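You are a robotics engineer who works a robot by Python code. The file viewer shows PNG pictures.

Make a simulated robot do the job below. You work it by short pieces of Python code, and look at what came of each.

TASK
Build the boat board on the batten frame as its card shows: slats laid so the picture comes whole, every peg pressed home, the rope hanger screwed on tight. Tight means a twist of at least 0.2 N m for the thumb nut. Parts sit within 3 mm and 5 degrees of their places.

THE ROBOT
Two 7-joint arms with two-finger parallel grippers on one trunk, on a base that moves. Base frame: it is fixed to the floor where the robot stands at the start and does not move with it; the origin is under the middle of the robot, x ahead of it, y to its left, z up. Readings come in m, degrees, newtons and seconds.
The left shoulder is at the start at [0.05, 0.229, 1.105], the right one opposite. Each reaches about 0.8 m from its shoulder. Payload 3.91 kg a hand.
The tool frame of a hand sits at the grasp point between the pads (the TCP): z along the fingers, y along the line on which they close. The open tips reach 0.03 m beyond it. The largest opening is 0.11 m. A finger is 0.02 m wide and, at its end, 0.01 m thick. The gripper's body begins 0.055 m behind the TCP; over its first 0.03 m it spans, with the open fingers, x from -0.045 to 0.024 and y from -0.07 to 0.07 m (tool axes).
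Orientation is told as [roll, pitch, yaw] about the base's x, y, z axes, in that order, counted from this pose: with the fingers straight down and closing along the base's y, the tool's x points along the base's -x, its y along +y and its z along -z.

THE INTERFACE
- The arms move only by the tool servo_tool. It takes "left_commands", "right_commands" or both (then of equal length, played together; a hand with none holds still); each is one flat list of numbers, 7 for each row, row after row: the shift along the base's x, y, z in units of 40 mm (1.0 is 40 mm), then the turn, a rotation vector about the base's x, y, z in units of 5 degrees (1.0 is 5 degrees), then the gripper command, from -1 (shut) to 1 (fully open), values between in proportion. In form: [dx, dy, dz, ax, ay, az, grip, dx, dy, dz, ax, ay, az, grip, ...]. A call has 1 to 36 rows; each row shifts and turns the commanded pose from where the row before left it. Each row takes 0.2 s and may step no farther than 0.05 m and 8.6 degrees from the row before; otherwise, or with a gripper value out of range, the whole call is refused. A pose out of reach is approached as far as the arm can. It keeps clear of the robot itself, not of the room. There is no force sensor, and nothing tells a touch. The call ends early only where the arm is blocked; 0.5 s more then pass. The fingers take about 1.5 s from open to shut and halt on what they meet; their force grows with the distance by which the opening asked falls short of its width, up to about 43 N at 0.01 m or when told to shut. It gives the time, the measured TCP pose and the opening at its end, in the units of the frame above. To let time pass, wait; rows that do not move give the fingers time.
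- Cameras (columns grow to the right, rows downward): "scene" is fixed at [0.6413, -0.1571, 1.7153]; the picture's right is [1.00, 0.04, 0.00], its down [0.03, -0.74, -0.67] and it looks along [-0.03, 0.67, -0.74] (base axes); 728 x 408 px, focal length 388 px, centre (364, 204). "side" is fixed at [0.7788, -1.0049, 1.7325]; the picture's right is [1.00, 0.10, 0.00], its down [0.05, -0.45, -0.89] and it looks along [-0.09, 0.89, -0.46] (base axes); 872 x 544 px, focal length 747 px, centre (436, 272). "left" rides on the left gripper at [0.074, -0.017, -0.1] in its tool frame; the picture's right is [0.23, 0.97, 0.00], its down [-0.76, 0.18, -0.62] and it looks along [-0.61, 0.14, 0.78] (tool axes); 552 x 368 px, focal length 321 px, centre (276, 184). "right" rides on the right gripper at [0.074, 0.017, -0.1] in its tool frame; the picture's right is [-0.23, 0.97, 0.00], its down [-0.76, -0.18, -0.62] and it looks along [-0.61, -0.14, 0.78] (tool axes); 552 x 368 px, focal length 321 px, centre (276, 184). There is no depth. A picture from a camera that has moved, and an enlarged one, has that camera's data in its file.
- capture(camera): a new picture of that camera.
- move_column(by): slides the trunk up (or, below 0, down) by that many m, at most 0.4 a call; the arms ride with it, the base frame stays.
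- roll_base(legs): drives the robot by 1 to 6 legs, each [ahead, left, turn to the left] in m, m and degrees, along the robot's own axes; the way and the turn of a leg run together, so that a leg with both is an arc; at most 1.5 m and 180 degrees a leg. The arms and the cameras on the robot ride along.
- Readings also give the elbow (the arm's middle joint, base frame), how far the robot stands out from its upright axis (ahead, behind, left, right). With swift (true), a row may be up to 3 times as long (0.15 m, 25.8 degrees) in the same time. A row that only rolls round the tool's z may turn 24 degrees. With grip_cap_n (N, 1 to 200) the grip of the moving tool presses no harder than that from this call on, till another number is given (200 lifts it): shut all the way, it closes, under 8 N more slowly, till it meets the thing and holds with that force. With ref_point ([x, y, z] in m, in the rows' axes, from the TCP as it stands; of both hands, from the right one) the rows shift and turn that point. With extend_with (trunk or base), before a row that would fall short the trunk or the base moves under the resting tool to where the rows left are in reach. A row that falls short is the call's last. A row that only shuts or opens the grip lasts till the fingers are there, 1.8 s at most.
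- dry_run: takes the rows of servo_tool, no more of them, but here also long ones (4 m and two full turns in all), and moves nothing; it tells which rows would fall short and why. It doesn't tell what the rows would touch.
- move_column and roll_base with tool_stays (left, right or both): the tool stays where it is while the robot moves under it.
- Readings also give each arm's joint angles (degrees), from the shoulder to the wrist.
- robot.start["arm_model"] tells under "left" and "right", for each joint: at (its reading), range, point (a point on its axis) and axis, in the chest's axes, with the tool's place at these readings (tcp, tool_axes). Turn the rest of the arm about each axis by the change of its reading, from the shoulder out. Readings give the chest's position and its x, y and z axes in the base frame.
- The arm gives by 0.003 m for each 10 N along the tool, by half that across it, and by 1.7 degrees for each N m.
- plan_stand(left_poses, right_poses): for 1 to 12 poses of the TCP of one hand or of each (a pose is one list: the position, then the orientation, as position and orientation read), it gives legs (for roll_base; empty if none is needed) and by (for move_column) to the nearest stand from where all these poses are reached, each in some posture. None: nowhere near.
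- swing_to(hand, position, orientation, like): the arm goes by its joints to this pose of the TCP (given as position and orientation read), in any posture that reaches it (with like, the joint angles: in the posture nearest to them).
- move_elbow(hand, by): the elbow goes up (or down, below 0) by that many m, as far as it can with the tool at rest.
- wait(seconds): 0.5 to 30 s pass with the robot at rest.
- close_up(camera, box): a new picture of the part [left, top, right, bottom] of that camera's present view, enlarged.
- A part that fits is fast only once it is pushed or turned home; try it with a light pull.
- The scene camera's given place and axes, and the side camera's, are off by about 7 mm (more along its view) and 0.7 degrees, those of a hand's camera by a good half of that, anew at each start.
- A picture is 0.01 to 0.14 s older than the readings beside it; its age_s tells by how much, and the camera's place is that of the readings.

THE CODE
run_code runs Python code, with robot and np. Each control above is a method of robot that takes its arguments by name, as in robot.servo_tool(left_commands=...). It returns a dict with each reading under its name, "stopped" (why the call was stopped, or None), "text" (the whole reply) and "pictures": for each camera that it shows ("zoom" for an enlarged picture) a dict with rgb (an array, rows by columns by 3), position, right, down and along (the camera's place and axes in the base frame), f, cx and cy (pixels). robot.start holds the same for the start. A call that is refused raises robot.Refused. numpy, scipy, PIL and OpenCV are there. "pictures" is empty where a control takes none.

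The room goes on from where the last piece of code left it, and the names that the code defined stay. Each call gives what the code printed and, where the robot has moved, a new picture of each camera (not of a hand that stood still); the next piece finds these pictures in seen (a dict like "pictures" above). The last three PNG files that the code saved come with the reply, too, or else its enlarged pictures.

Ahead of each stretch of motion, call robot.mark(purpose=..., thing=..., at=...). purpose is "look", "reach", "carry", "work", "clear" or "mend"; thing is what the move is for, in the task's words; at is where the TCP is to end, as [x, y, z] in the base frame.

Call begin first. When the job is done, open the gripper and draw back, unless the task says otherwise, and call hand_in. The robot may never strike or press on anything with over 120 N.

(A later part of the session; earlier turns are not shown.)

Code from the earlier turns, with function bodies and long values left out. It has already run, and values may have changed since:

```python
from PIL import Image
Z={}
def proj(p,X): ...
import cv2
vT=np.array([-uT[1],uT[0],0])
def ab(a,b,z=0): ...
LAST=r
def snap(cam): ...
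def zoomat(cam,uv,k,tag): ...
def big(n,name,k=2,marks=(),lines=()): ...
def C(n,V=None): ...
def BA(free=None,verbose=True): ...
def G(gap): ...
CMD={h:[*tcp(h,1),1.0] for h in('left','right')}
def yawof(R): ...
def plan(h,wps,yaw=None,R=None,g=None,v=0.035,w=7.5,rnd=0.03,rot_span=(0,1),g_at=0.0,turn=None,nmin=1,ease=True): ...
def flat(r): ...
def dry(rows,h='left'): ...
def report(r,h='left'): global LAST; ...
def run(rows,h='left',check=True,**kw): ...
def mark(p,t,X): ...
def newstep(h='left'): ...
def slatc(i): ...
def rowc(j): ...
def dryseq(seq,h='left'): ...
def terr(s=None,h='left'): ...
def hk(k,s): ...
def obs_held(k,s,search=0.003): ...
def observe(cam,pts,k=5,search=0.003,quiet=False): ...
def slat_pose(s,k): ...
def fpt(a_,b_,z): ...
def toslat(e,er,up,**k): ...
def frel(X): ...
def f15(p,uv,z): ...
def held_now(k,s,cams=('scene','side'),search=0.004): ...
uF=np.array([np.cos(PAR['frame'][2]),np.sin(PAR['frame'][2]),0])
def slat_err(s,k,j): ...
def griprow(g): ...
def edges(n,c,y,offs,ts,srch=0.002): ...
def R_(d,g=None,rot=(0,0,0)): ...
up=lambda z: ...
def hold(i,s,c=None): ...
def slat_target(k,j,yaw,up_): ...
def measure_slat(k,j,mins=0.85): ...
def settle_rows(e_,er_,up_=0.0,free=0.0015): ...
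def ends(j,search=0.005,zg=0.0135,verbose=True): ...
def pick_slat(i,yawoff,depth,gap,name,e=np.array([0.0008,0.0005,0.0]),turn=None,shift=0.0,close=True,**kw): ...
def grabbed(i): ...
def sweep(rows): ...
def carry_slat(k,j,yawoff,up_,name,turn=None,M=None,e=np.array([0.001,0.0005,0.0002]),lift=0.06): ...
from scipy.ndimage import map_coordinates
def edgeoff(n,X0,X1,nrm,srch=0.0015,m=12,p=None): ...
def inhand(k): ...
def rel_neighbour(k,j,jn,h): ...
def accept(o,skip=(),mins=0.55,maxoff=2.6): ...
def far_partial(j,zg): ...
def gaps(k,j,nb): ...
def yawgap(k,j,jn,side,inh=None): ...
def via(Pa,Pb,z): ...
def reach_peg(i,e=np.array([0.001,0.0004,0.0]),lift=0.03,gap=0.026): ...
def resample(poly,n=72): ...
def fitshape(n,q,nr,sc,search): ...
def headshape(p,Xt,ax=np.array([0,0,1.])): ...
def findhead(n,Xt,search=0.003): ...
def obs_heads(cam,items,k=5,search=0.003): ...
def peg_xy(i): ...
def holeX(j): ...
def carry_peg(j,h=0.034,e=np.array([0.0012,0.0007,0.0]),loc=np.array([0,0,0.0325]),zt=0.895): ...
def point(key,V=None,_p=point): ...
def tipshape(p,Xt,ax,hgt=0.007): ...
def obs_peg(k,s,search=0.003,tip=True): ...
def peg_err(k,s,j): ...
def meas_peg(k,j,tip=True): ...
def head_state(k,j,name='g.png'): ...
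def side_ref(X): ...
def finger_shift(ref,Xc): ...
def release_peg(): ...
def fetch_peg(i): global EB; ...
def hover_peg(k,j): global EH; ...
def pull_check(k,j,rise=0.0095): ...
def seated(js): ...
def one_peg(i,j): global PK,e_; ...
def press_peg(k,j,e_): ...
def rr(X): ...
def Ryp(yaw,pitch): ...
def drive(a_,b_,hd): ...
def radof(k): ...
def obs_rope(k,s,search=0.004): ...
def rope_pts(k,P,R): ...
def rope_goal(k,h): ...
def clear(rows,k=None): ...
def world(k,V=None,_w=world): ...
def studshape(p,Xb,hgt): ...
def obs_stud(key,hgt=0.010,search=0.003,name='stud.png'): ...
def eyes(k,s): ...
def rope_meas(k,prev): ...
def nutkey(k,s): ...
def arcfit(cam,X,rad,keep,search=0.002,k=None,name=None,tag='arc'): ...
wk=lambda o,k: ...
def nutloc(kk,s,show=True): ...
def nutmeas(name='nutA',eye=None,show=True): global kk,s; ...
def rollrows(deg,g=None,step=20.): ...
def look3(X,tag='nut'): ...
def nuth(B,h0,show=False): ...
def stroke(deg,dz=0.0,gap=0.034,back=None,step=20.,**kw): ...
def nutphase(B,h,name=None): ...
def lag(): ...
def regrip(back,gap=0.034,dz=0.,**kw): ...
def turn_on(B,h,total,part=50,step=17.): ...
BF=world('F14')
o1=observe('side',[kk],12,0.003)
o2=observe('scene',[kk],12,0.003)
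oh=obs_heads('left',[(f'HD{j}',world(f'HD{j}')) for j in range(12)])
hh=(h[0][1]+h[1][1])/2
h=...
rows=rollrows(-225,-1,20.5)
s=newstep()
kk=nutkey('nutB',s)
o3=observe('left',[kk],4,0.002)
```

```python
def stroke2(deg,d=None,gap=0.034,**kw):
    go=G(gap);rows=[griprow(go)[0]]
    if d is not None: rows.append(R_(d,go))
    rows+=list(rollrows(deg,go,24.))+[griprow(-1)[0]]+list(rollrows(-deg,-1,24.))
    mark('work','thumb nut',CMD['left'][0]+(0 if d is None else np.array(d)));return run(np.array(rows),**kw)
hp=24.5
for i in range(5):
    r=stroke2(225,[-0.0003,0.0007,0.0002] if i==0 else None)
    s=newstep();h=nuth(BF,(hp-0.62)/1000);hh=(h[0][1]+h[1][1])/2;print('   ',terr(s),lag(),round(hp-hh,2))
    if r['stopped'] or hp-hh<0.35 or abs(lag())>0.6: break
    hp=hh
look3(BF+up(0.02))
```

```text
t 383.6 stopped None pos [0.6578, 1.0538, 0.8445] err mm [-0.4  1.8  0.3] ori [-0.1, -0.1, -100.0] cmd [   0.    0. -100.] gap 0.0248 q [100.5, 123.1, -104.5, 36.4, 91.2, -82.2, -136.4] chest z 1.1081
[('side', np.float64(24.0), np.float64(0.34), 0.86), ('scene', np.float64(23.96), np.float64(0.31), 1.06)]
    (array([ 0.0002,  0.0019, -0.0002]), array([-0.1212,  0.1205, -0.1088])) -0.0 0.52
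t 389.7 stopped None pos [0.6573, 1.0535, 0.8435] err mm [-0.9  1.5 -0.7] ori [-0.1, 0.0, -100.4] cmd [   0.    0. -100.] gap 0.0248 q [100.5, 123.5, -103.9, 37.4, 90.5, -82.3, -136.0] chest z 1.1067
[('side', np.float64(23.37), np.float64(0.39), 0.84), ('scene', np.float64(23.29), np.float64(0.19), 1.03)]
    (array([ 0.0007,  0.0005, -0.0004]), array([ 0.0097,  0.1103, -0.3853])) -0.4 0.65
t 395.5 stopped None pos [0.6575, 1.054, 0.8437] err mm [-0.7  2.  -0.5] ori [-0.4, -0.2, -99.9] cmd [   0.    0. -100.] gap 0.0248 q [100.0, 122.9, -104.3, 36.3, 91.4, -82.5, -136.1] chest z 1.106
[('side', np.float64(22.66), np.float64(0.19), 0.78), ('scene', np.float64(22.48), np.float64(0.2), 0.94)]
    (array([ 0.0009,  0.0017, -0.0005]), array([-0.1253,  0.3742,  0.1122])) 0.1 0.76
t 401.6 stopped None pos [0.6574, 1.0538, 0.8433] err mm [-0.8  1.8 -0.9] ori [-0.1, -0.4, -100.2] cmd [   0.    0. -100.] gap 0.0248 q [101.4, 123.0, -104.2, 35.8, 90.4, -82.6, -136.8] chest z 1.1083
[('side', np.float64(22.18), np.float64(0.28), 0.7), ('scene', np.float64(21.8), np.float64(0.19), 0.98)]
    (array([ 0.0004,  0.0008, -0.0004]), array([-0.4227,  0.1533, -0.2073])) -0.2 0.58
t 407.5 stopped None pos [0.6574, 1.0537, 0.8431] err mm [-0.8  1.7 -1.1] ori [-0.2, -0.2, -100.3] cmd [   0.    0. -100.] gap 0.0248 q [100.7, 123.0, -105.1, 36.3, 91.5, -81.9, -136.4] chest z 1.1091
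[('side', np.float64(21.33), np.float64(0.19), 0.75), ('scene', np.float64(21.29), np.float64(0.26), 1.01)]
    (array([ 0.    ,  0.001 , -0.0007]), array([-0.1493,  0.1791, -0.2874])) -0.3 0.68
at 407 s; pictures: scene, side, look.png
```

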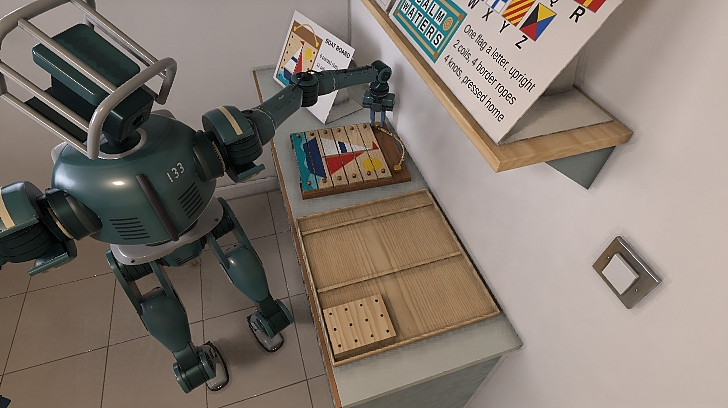

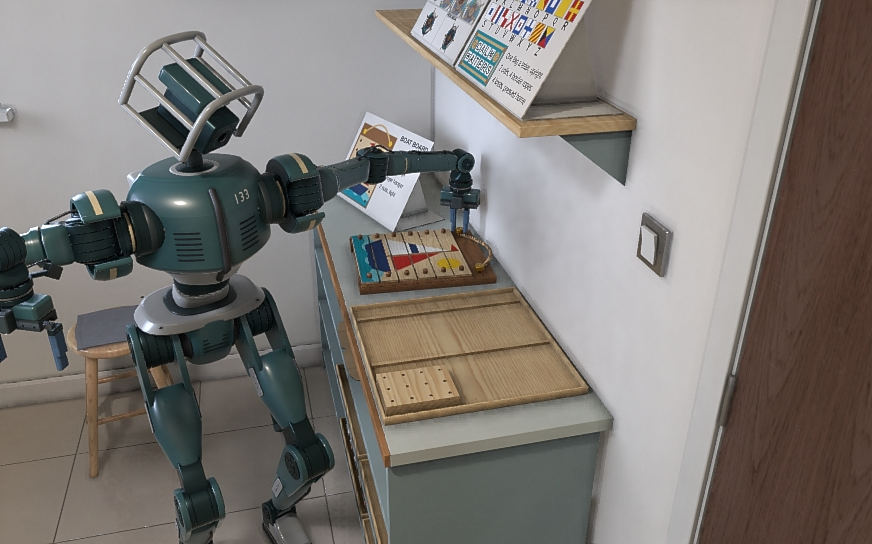

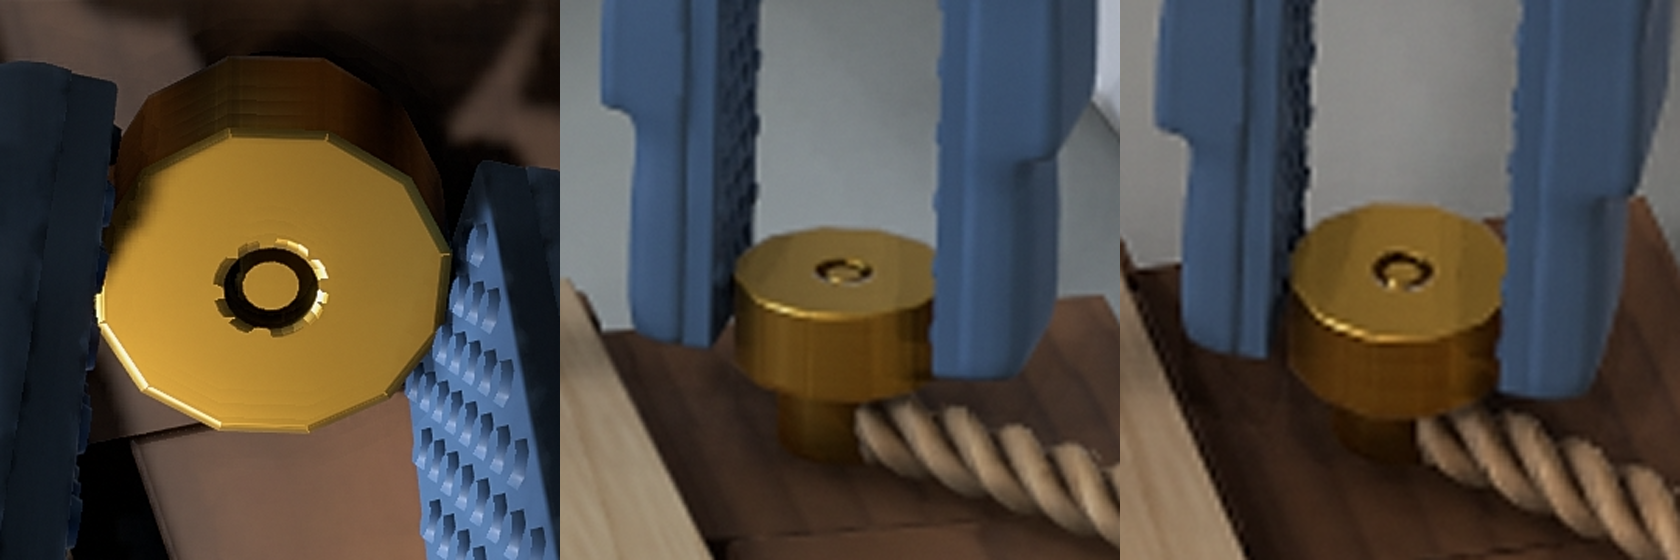

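```python
go=G(0.034);mark('work','thumb nut',CMD['left'][0])
run(np.array([griprow(go)[0]]+list(rollrows(225,go,24.))+[griprow(-1)[0]]+list(rollrows(-100,-1,20.))),grip_cap_n=200)
s=newstep();print(lag(),terr(s)[1].round(2),nutphase(BF,0.021,'ph.png'))
done=100
for i in range(3):
    run(rollrows(-20,-1,10));done+=20
    s=newstep();ph=nutphase(BF,0.021,'ph.png');print(done,lag(),terr(s)[1].round(2),ph)
    if lag()>0.65: break
```

```text
t 412.1 stopped None pos [0.6574, 1.054, 0.8436] err mm [-0.8  2.  -0.6] ori [-0.1, 0.0, 25.2] cmd [ 0.  0. 25.] gap 0.0244 q [100.9, 123.3, -103.8, 36.6, 90.2, -82.6, -10.9] chest z 1.106
0.2 [-0.09  0.01  0.23] (np.float64(5.5), np.float64(10.3), 1.38)
t 413.3 stopped None pos [0.6599, 1.054, 0.8443] err mm [1.7 2.  0.1] ori [0.0, 0.0, 4.9] cmd [0. 0. 5.] gap 0.0242 q [99.0, 122.9, -105.0, 36.5, 93.2, -81.7, -31.2] chest z 1.1059
120 -0.1 [-0.04  0.02 -0.11] (np.float64(29.0), np.float64(24.1), 1.37)
t 414.1 stopped None pos [0.6578, 1.053, 0.8434] err mm [-0.4  1.  -0.8] ori [-0.2, 0.0, -14.1] cmd [  0.   0. -15.] gap 0.0232 q [99.4, 123.2, -104.5, 36.8, 92.4, -82.1, -50.2] chest z 1.1059
140 0.9 [-0.21  0.06  0.86] (np.float64(24.0), np.float64(8.1), 1.45)
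at 414 s; pictures: scene, left, side, ph.png
```

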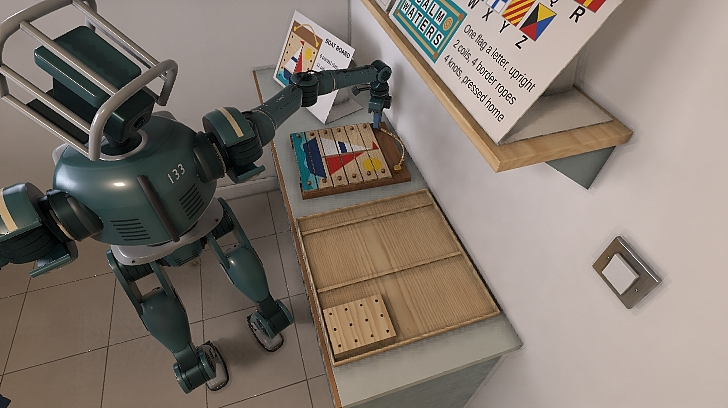

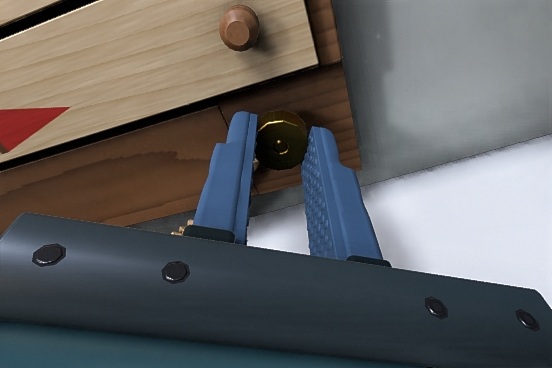

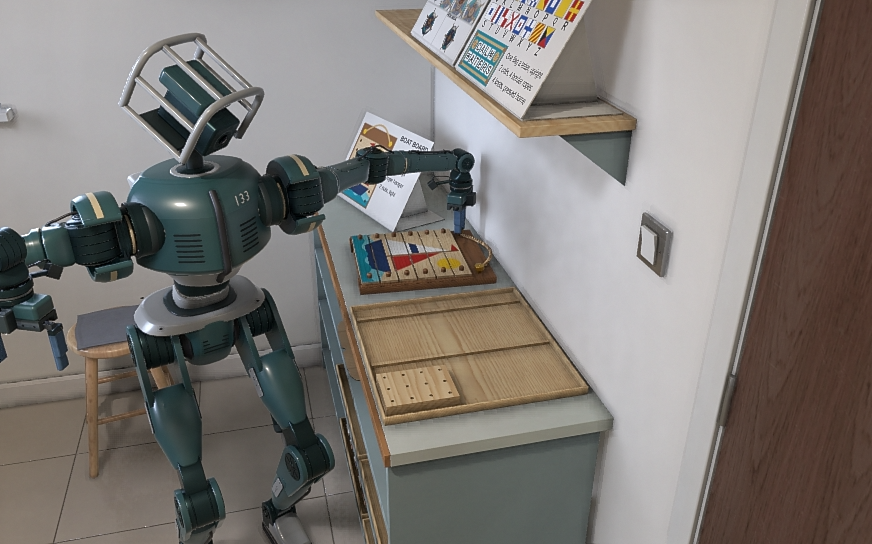

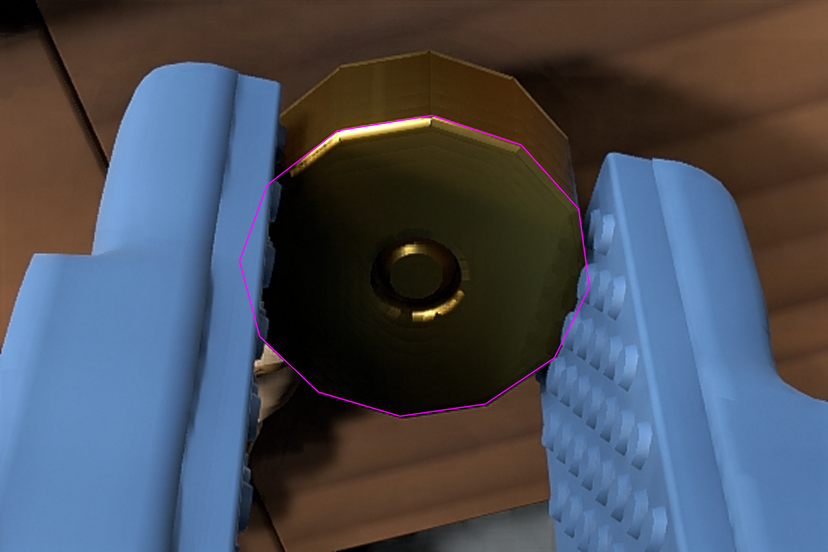

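```python
mark('work','thumb nut',CMD['left'][0])
for i in range(3):
    run(rollrows(-10,-1,10));done+=10
    s=newstep();ph=nutphase(BF,0.021,'ph.png');print(done,lag(),terr(s)[1].round(2),ph)
    if LAST['left_finger_gap']>0.0240 or lag()>1.5: break
```

```text
t 414.6 stopped None pos [0.6577, 1.053, 0.8434] err mm [-0.5  1.  -0.8] ori [-0.3, 0.0, -24.0] cmd [  0.   0. -25.] gap 0.0233 q [99.6, 123.2, -104.3, 36.6, 92.0, -82.3, -60.2] chest z 1.1059
150 1.0 [-0.27  0.17  0.99] (np.float64(16.5), np.float64(10.5), 1.31)
t 415.2 stopped None pos [0.6576, 1.0533, 0.8436] err mm [-0.6  1.3 -0.6] ori [-0.4, 0.1, -34.3] cmd [  0.   0. -35.] gap 0.0242 q [99.8, 123.0, -104.2, 36.4, 91.7, -82.5, -70.6] chest z 1.1059
160 0.7 [-0.28  0.31  0.67] (np.float64(14.0), np.float64(18.3), 0.95)
at 415 s; pictures: scene, left, side, ph.png
```

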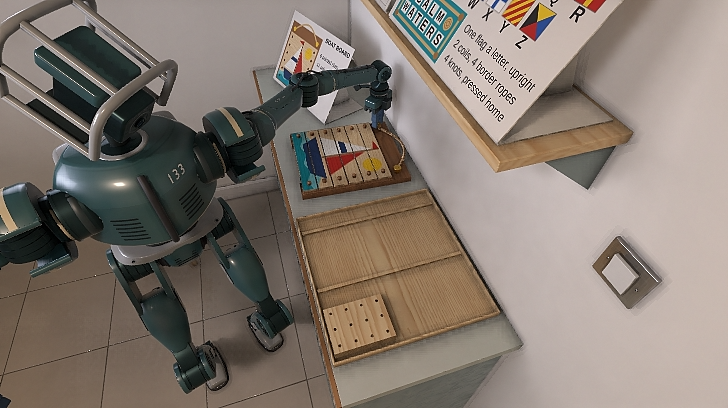

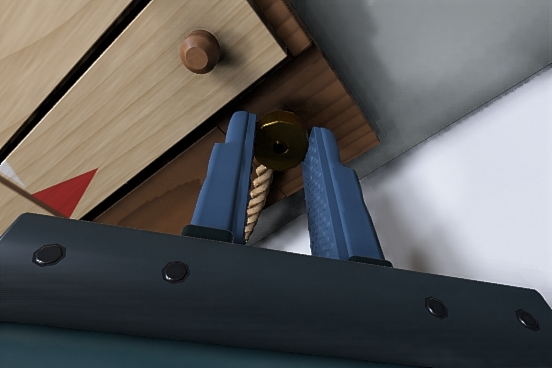

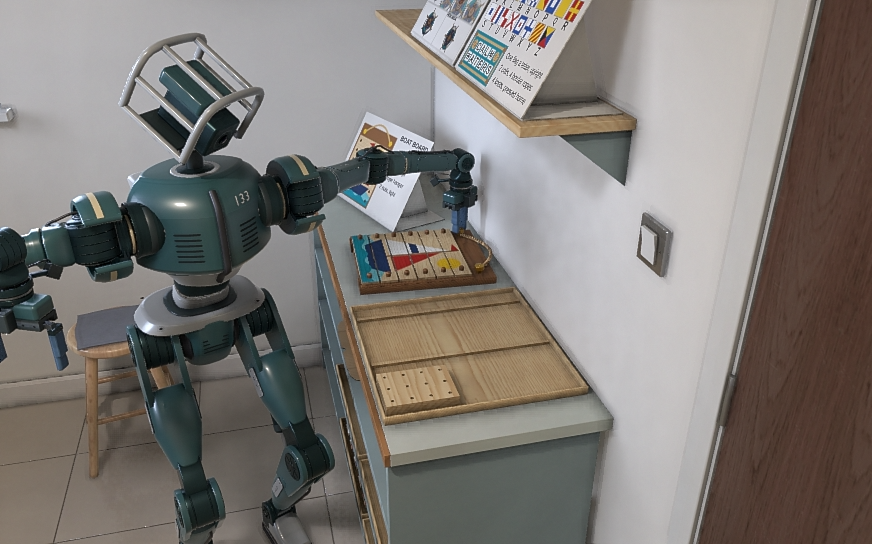

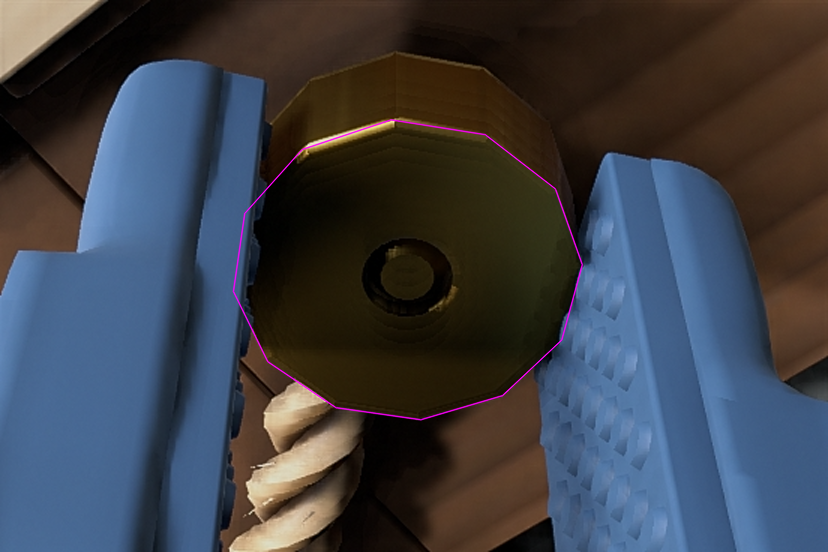

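```python
P=CMD['left'][0].copy();go=G(0.036);Te=ab(0.78,0.60,1.02)
mark('clear','thumb nut',Te)
run(griprow(go));s=newstep();print(lag(),terr(s)[1].round(2),nutphase(BF,0.021))
rows=plan('left',[P+up(0.05)-vT*0.002,ab(0.90,0.66,0.96),Te],g=1.0,g_at=0.3,v=0.035,rnd=0.04)
clear(rows);print(len(rows),dry(rows))
```

```text
t 416.3 stopped None pos [0.6575, 1.0533, 0.8436] err mm [-0.7  1.3 -0.6] ori [-0.3, 0.2, -34.8] cmd [  0.   0. -35.] gap 0.0361 q [99.9, 123.0, -104.2, 36.2, 91.6, -82.5, -71.2] chest z 1.1059
0.2 [-0.24  0.23  0.16] (np.float64(13.0), np.float64(17.8), 0.95)
hand to wall 12.1 mm, to card edge 58 mm 
13 left hand would fall short: row 10, 11, 12, 13 (row 10: joint 2, 6 at its end (1 is at the shoulder); short by 0.028 m and 0.0 degrees; another posture of the arm reaches the last pose; with extend_with the robot looks for a place from which the rows are in reach)
at 416 s; pictures: scene, left, side, 2020_zoom.png
```

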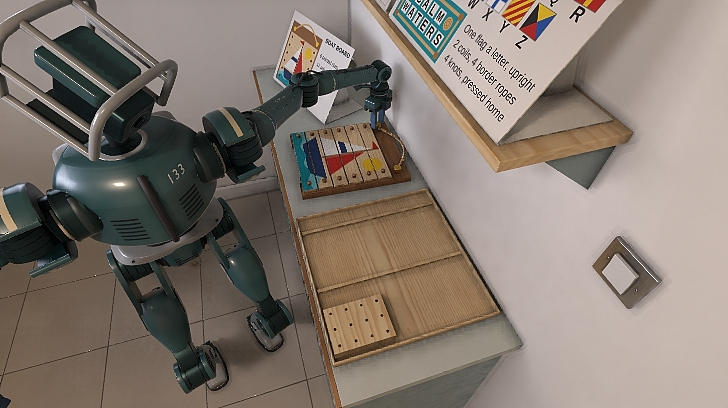

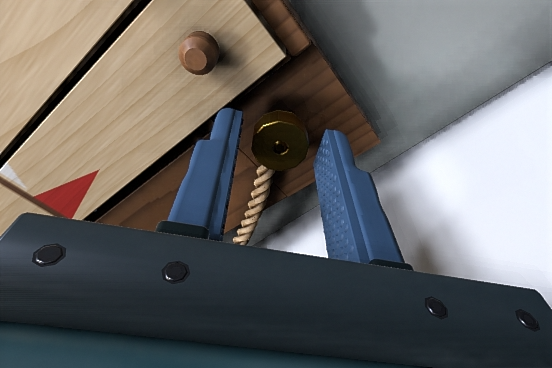

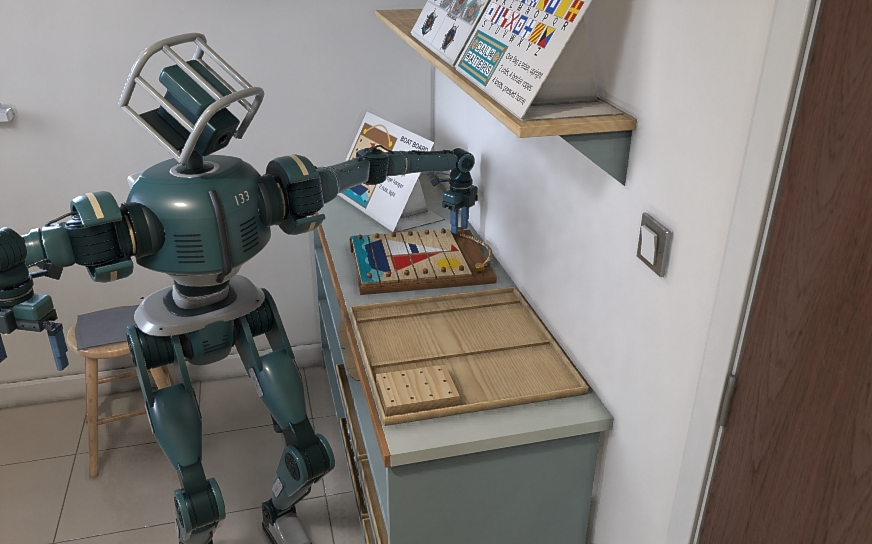

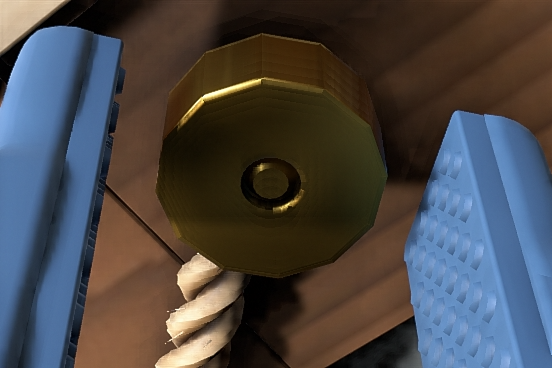

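```python
for Te in (ab(0.78,0.55,0.97),ab(0.80,0.45,0.97),ab(0.80,0.36,0.96),ab(0.78,0.55,0.95)):
    rows=plan('left',[P+up(0.05)-vT*0.002,ab(0.92,0.68,0.93),Te],g=1.0,g_at=0.35,v=0.035,rnd=0.04)
    print(Te.round(3),len(rows),dry(rows));clear(rows)
```

```text
[0.546 0.783 0.97 ] 13 left hand would fall short: row 10, 11, 12 (row 10: joint 2, 6 at its end (1 is at the shoulder); short by 0.035 m and 0.0 degrees; another posture of the arm reaches the last pose; with extend_with the robot looks for a place from which the rows are in reach)
hand to wall 12.1 mm, to card edge 58 mm 
[0.599 0.695 0.97 ] 15 every row is in reach
hand to wall 12.1 mm, to card edge 58 mm 
[0.63  0.611 0.96 ] 18 every row is in reach
hand to wall 12.1 mm, to card edge 58 mm 
[0.546 0.783 0.95 ] 13 left hand would fall short: row 9, 10, 11, 12 (row 9: joint 2, 6 at its end (1 is at the shoulder); short by 0.012 m and 0.0 degrees; another posture of the arm reaches the last pose; with extend_with the robot looks for a place from which the rows are in reach)
hand to wall 12.1 mm, to card edge 58 mm
at 416 s; pictures: scene, side
```

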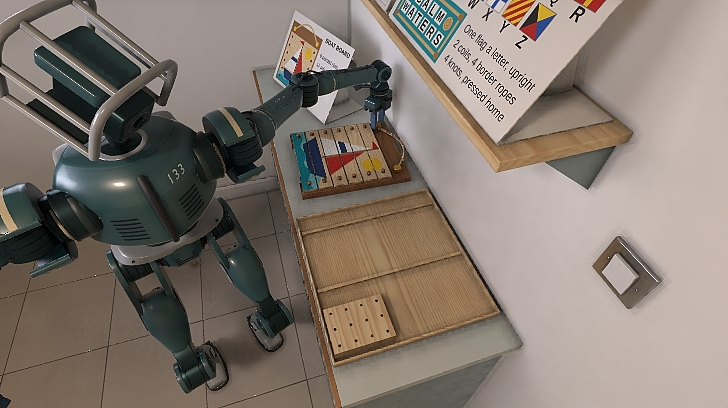

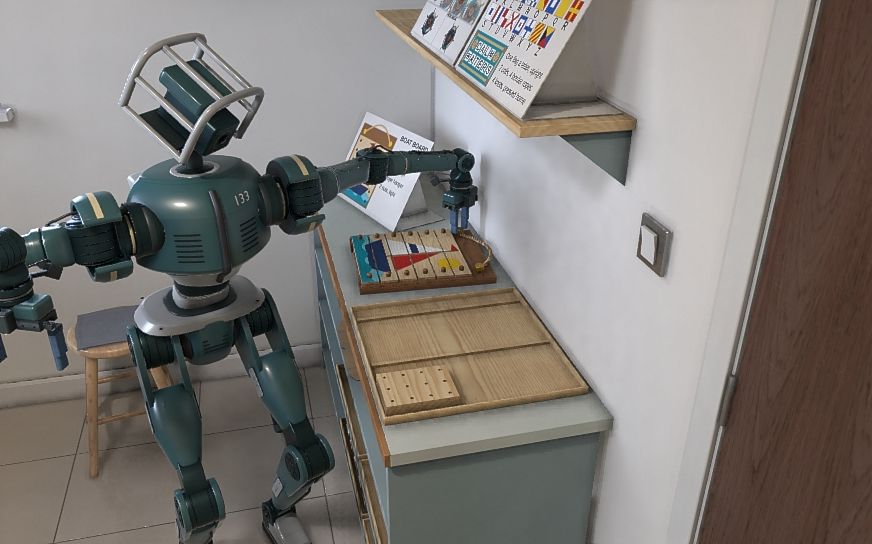

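```python
seated(list(range(12)))
nuth(world('F15'),0.021)
Xc=(world('F12')+world('F13'))/2-uF*0.16
n=zoomat('scene',proj(C(snap('scene')),Xc),5,'board');big(n,'board.png',2)
n=zoomat('scene',(322,68),3.6,'card');big(n,'card.png',2)
```

```text
0 [('scene', 0.96, [-0.13, -0.23]), ('side', 0.93, [-0.06, -0.06])]
1 [('scene', 0.89, [0.18, -0.41]), ('side', 0.89, [0.19, -0.28])]
2 [('scene', 0.84, [0.1, -0.19]), ('side', 0.76, [0.13, -0.11])]
3 [('scene', 0.86, [0.22, -0.18]), ('side', 0.83, [0.3, -0.1])]
4 [('scene', 0.91, [0.14, -0.16]), ('side', 0.86, [0.31, -0.09])]
5 [('scene', 0.89, [0.16, -0.04]), ('side', 0.9, [0.16, 0.0])]
6 [('scene', 0.9, [-0.46, -0.2]), ('side', 0.9, [-0.49, -0.21])]
7 [('scene', 0.89, [-0.18, -0.35]), ('side', 0.91, [-0.19, -0.34])]
8 [('scene', 0.9, [-0.25, -0.16]), ('side', 0.93, [-0.18, -0.11])]
9 [('scene', 0.84, [-0.14, -0.14]), ('side', 0.86, [-0.17, -0.03])]
10 [('scene', 0.87, [-0.12, -0.03]), ('side', 0.85, [-0.16, -0.02])]
11 [('scene', 0.87, [-0.1, -0.01]), ('side', 0.88, [-0.15, -0.0])]
[('side', np.float64(21.03), np.float64(-0.12), 0.8), ('scene', np.float64(20.91), np.float64(-0.04), 1.09)]
at 416 s; pictures: heads.png, board.png, card.png
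```

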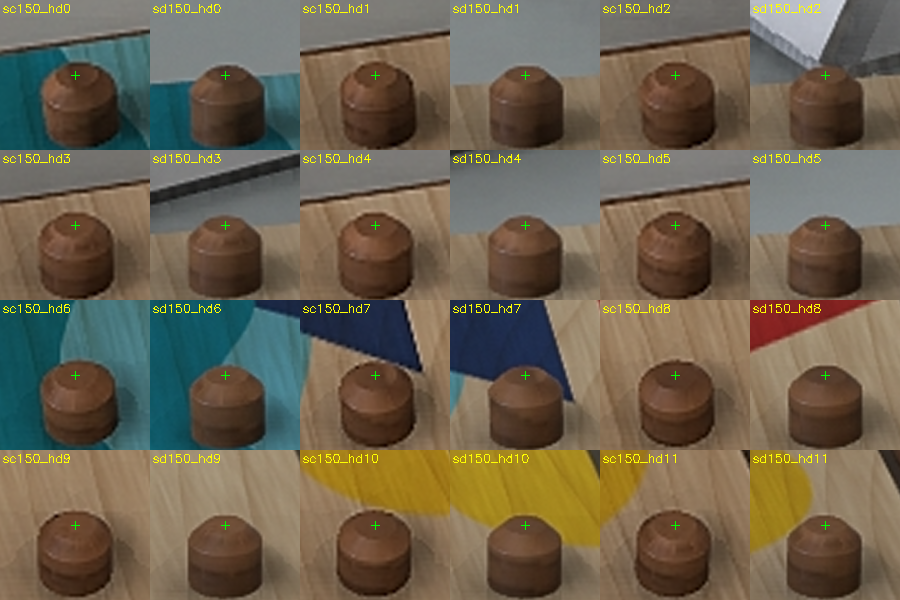

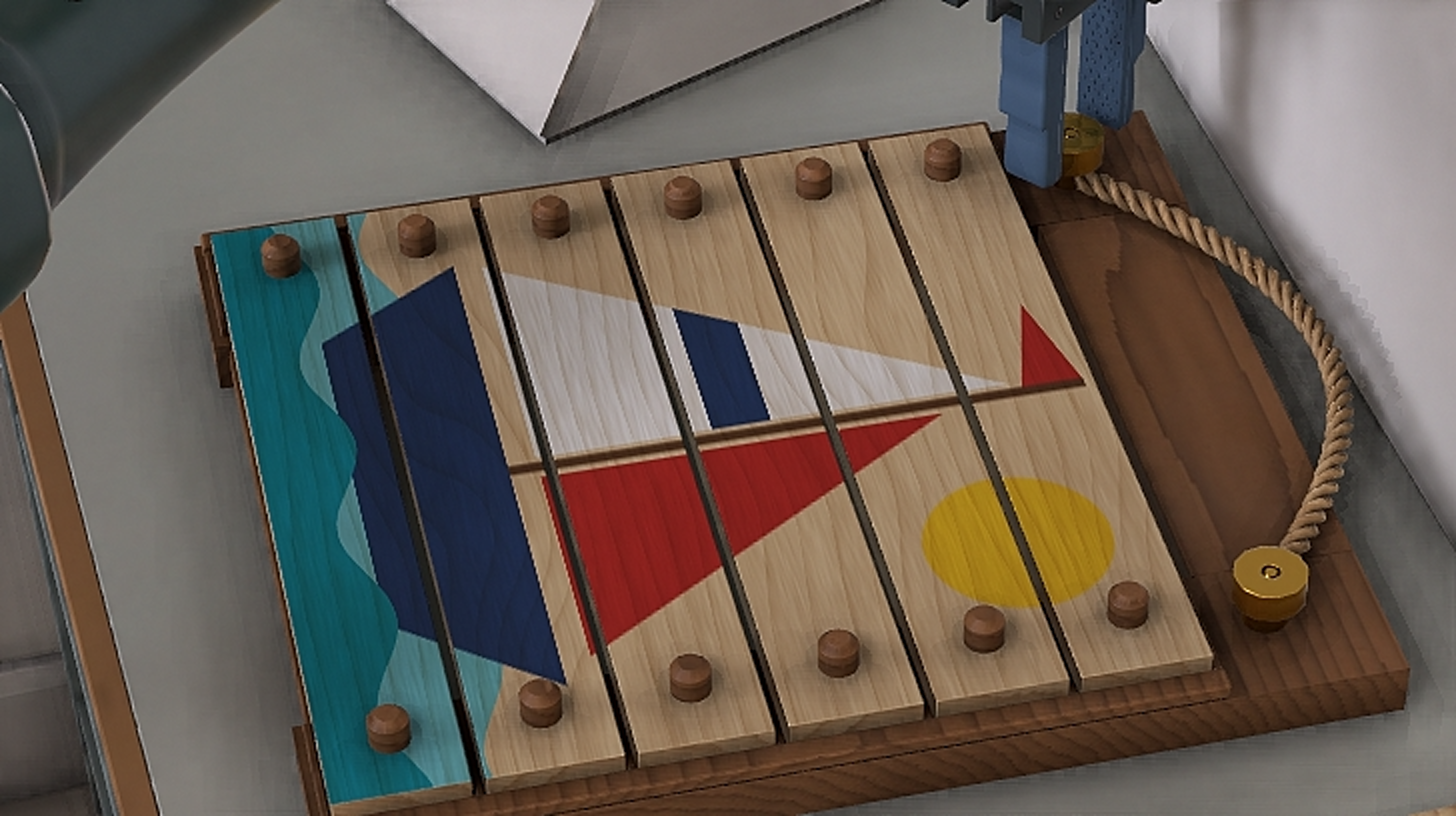

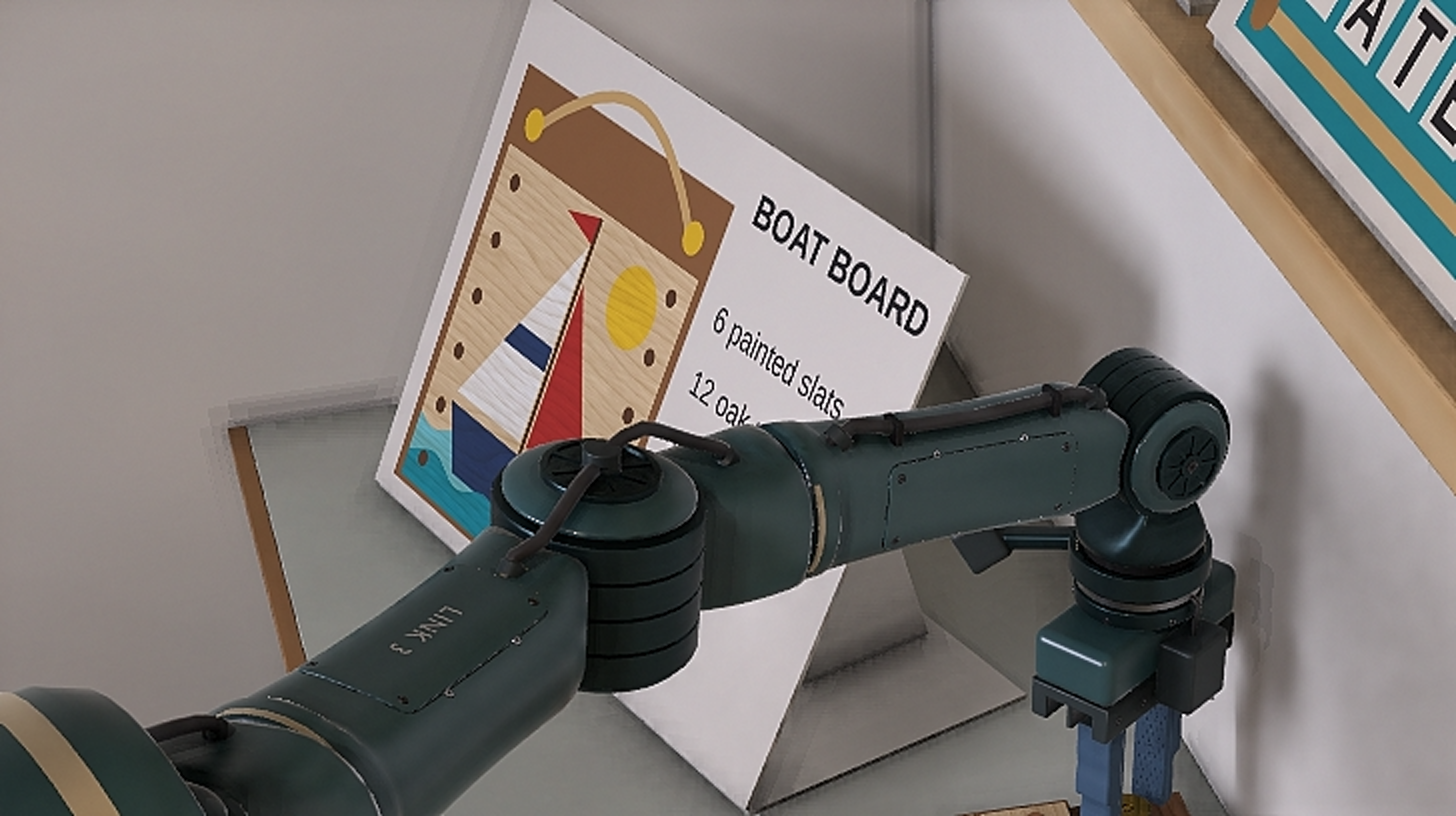

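```python
Te=ab(0.80,0.40,0.97)
rows=plan('left',[P+up(0.05)-vT*0.002,ab(0.92,0.66,0.93),Te],g=1.0,g_at=0.3,v=0.035,rnd=0.04)
clear(rows);mark('clear','thumb nut',Te)
run(rows)
s=newstep();nuth(BF,0.021);nuth(world('F15'),0.021)
ims=[]
for B in (BF,world('F15')):
    n=zoomat('side',proj(C(snap('side')),B+up(0.012)),12,'fin');uv=proj(C(n),B+up(0.012));im=np.asarray(Z[n]['rgb']).astype(np.uint8);u,v=int(uv[0]),int(uv[1]);ims.append(cv2.resize(im[v-130:v+130,u-130:u+130],(600,600),interpolation=cv2.INTER_CUBIC))
Image.fromarray(np.hstack(ims)).save('nuts.png')
n=zoomat('side',proj(C(snap('side')),Xc),4.5,'board');big(n,'board.png',1.6)
```

```text
hand to wall 12.1 mm, to card edge 58 mm 
t 419.9 stopped None pos [0.6161, 0.649, 0.9695] err mm [ 0.   0.6 -0.5] ori [-0.2, 0.2, -34.9] cmd [  0.   0. -35.] gap 0.1099 q [80.0, 126.7, -74.0, 126.4, 99.8, -93.0, 15.8] chest z 1.108
[('side', np.float64(21.18), np.float64(0.23), 0.76), ('scene', np.float64(21.0), np.float64(0.19), 1.02)]
[('side', np.float64(21.03), np.float64(-0.12), 0.81), ('scene', np.float64(20.91), np.float64(-0.04), 1.11)]
at 420 s; pictures: scene, left, side, nuts.png, board.png
```

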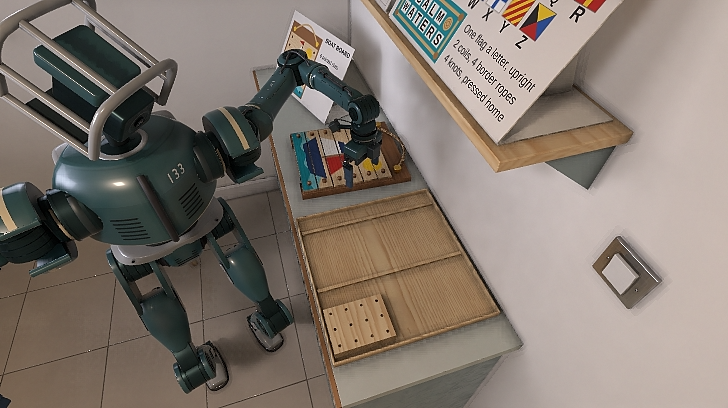

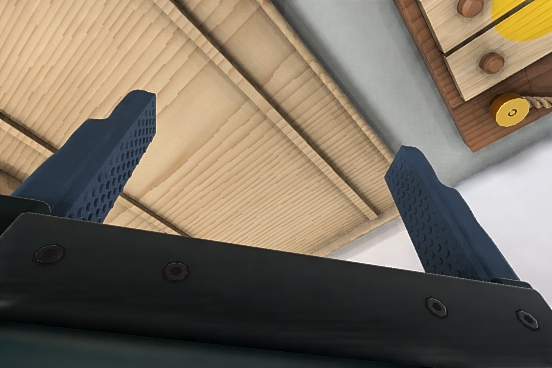

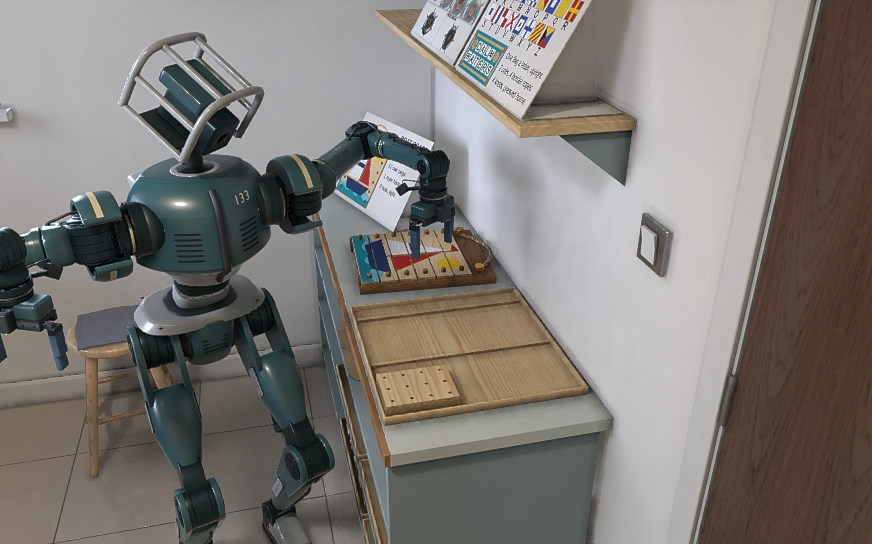

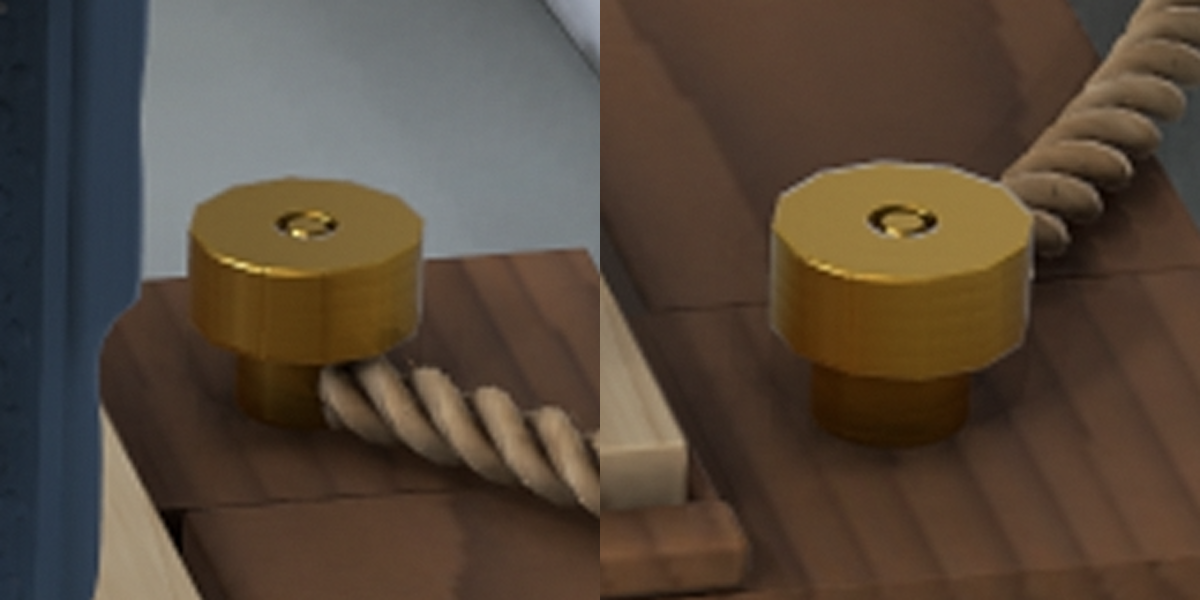

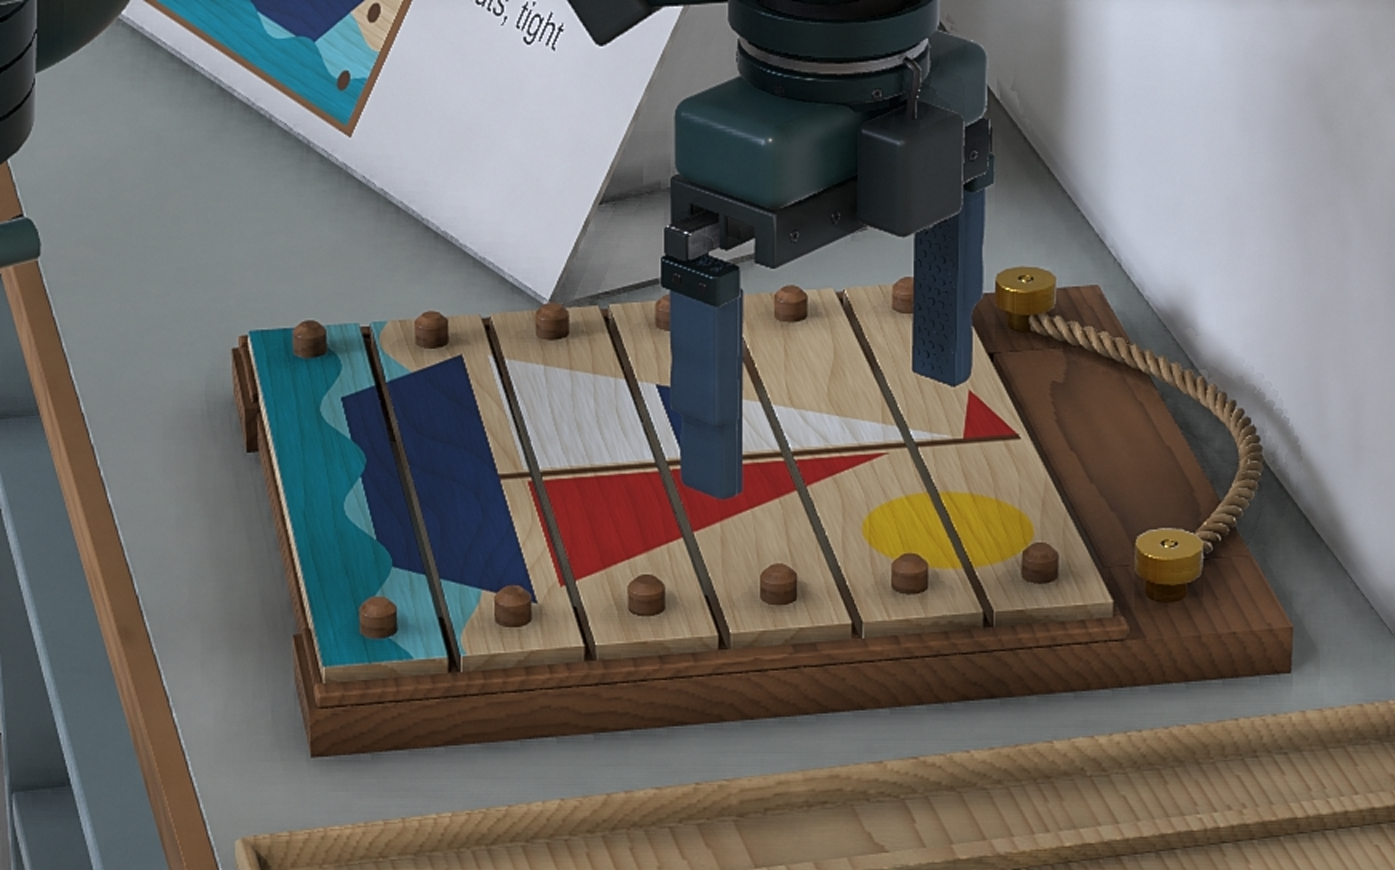

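Request:
hand_in()

```text
Handed in.
```

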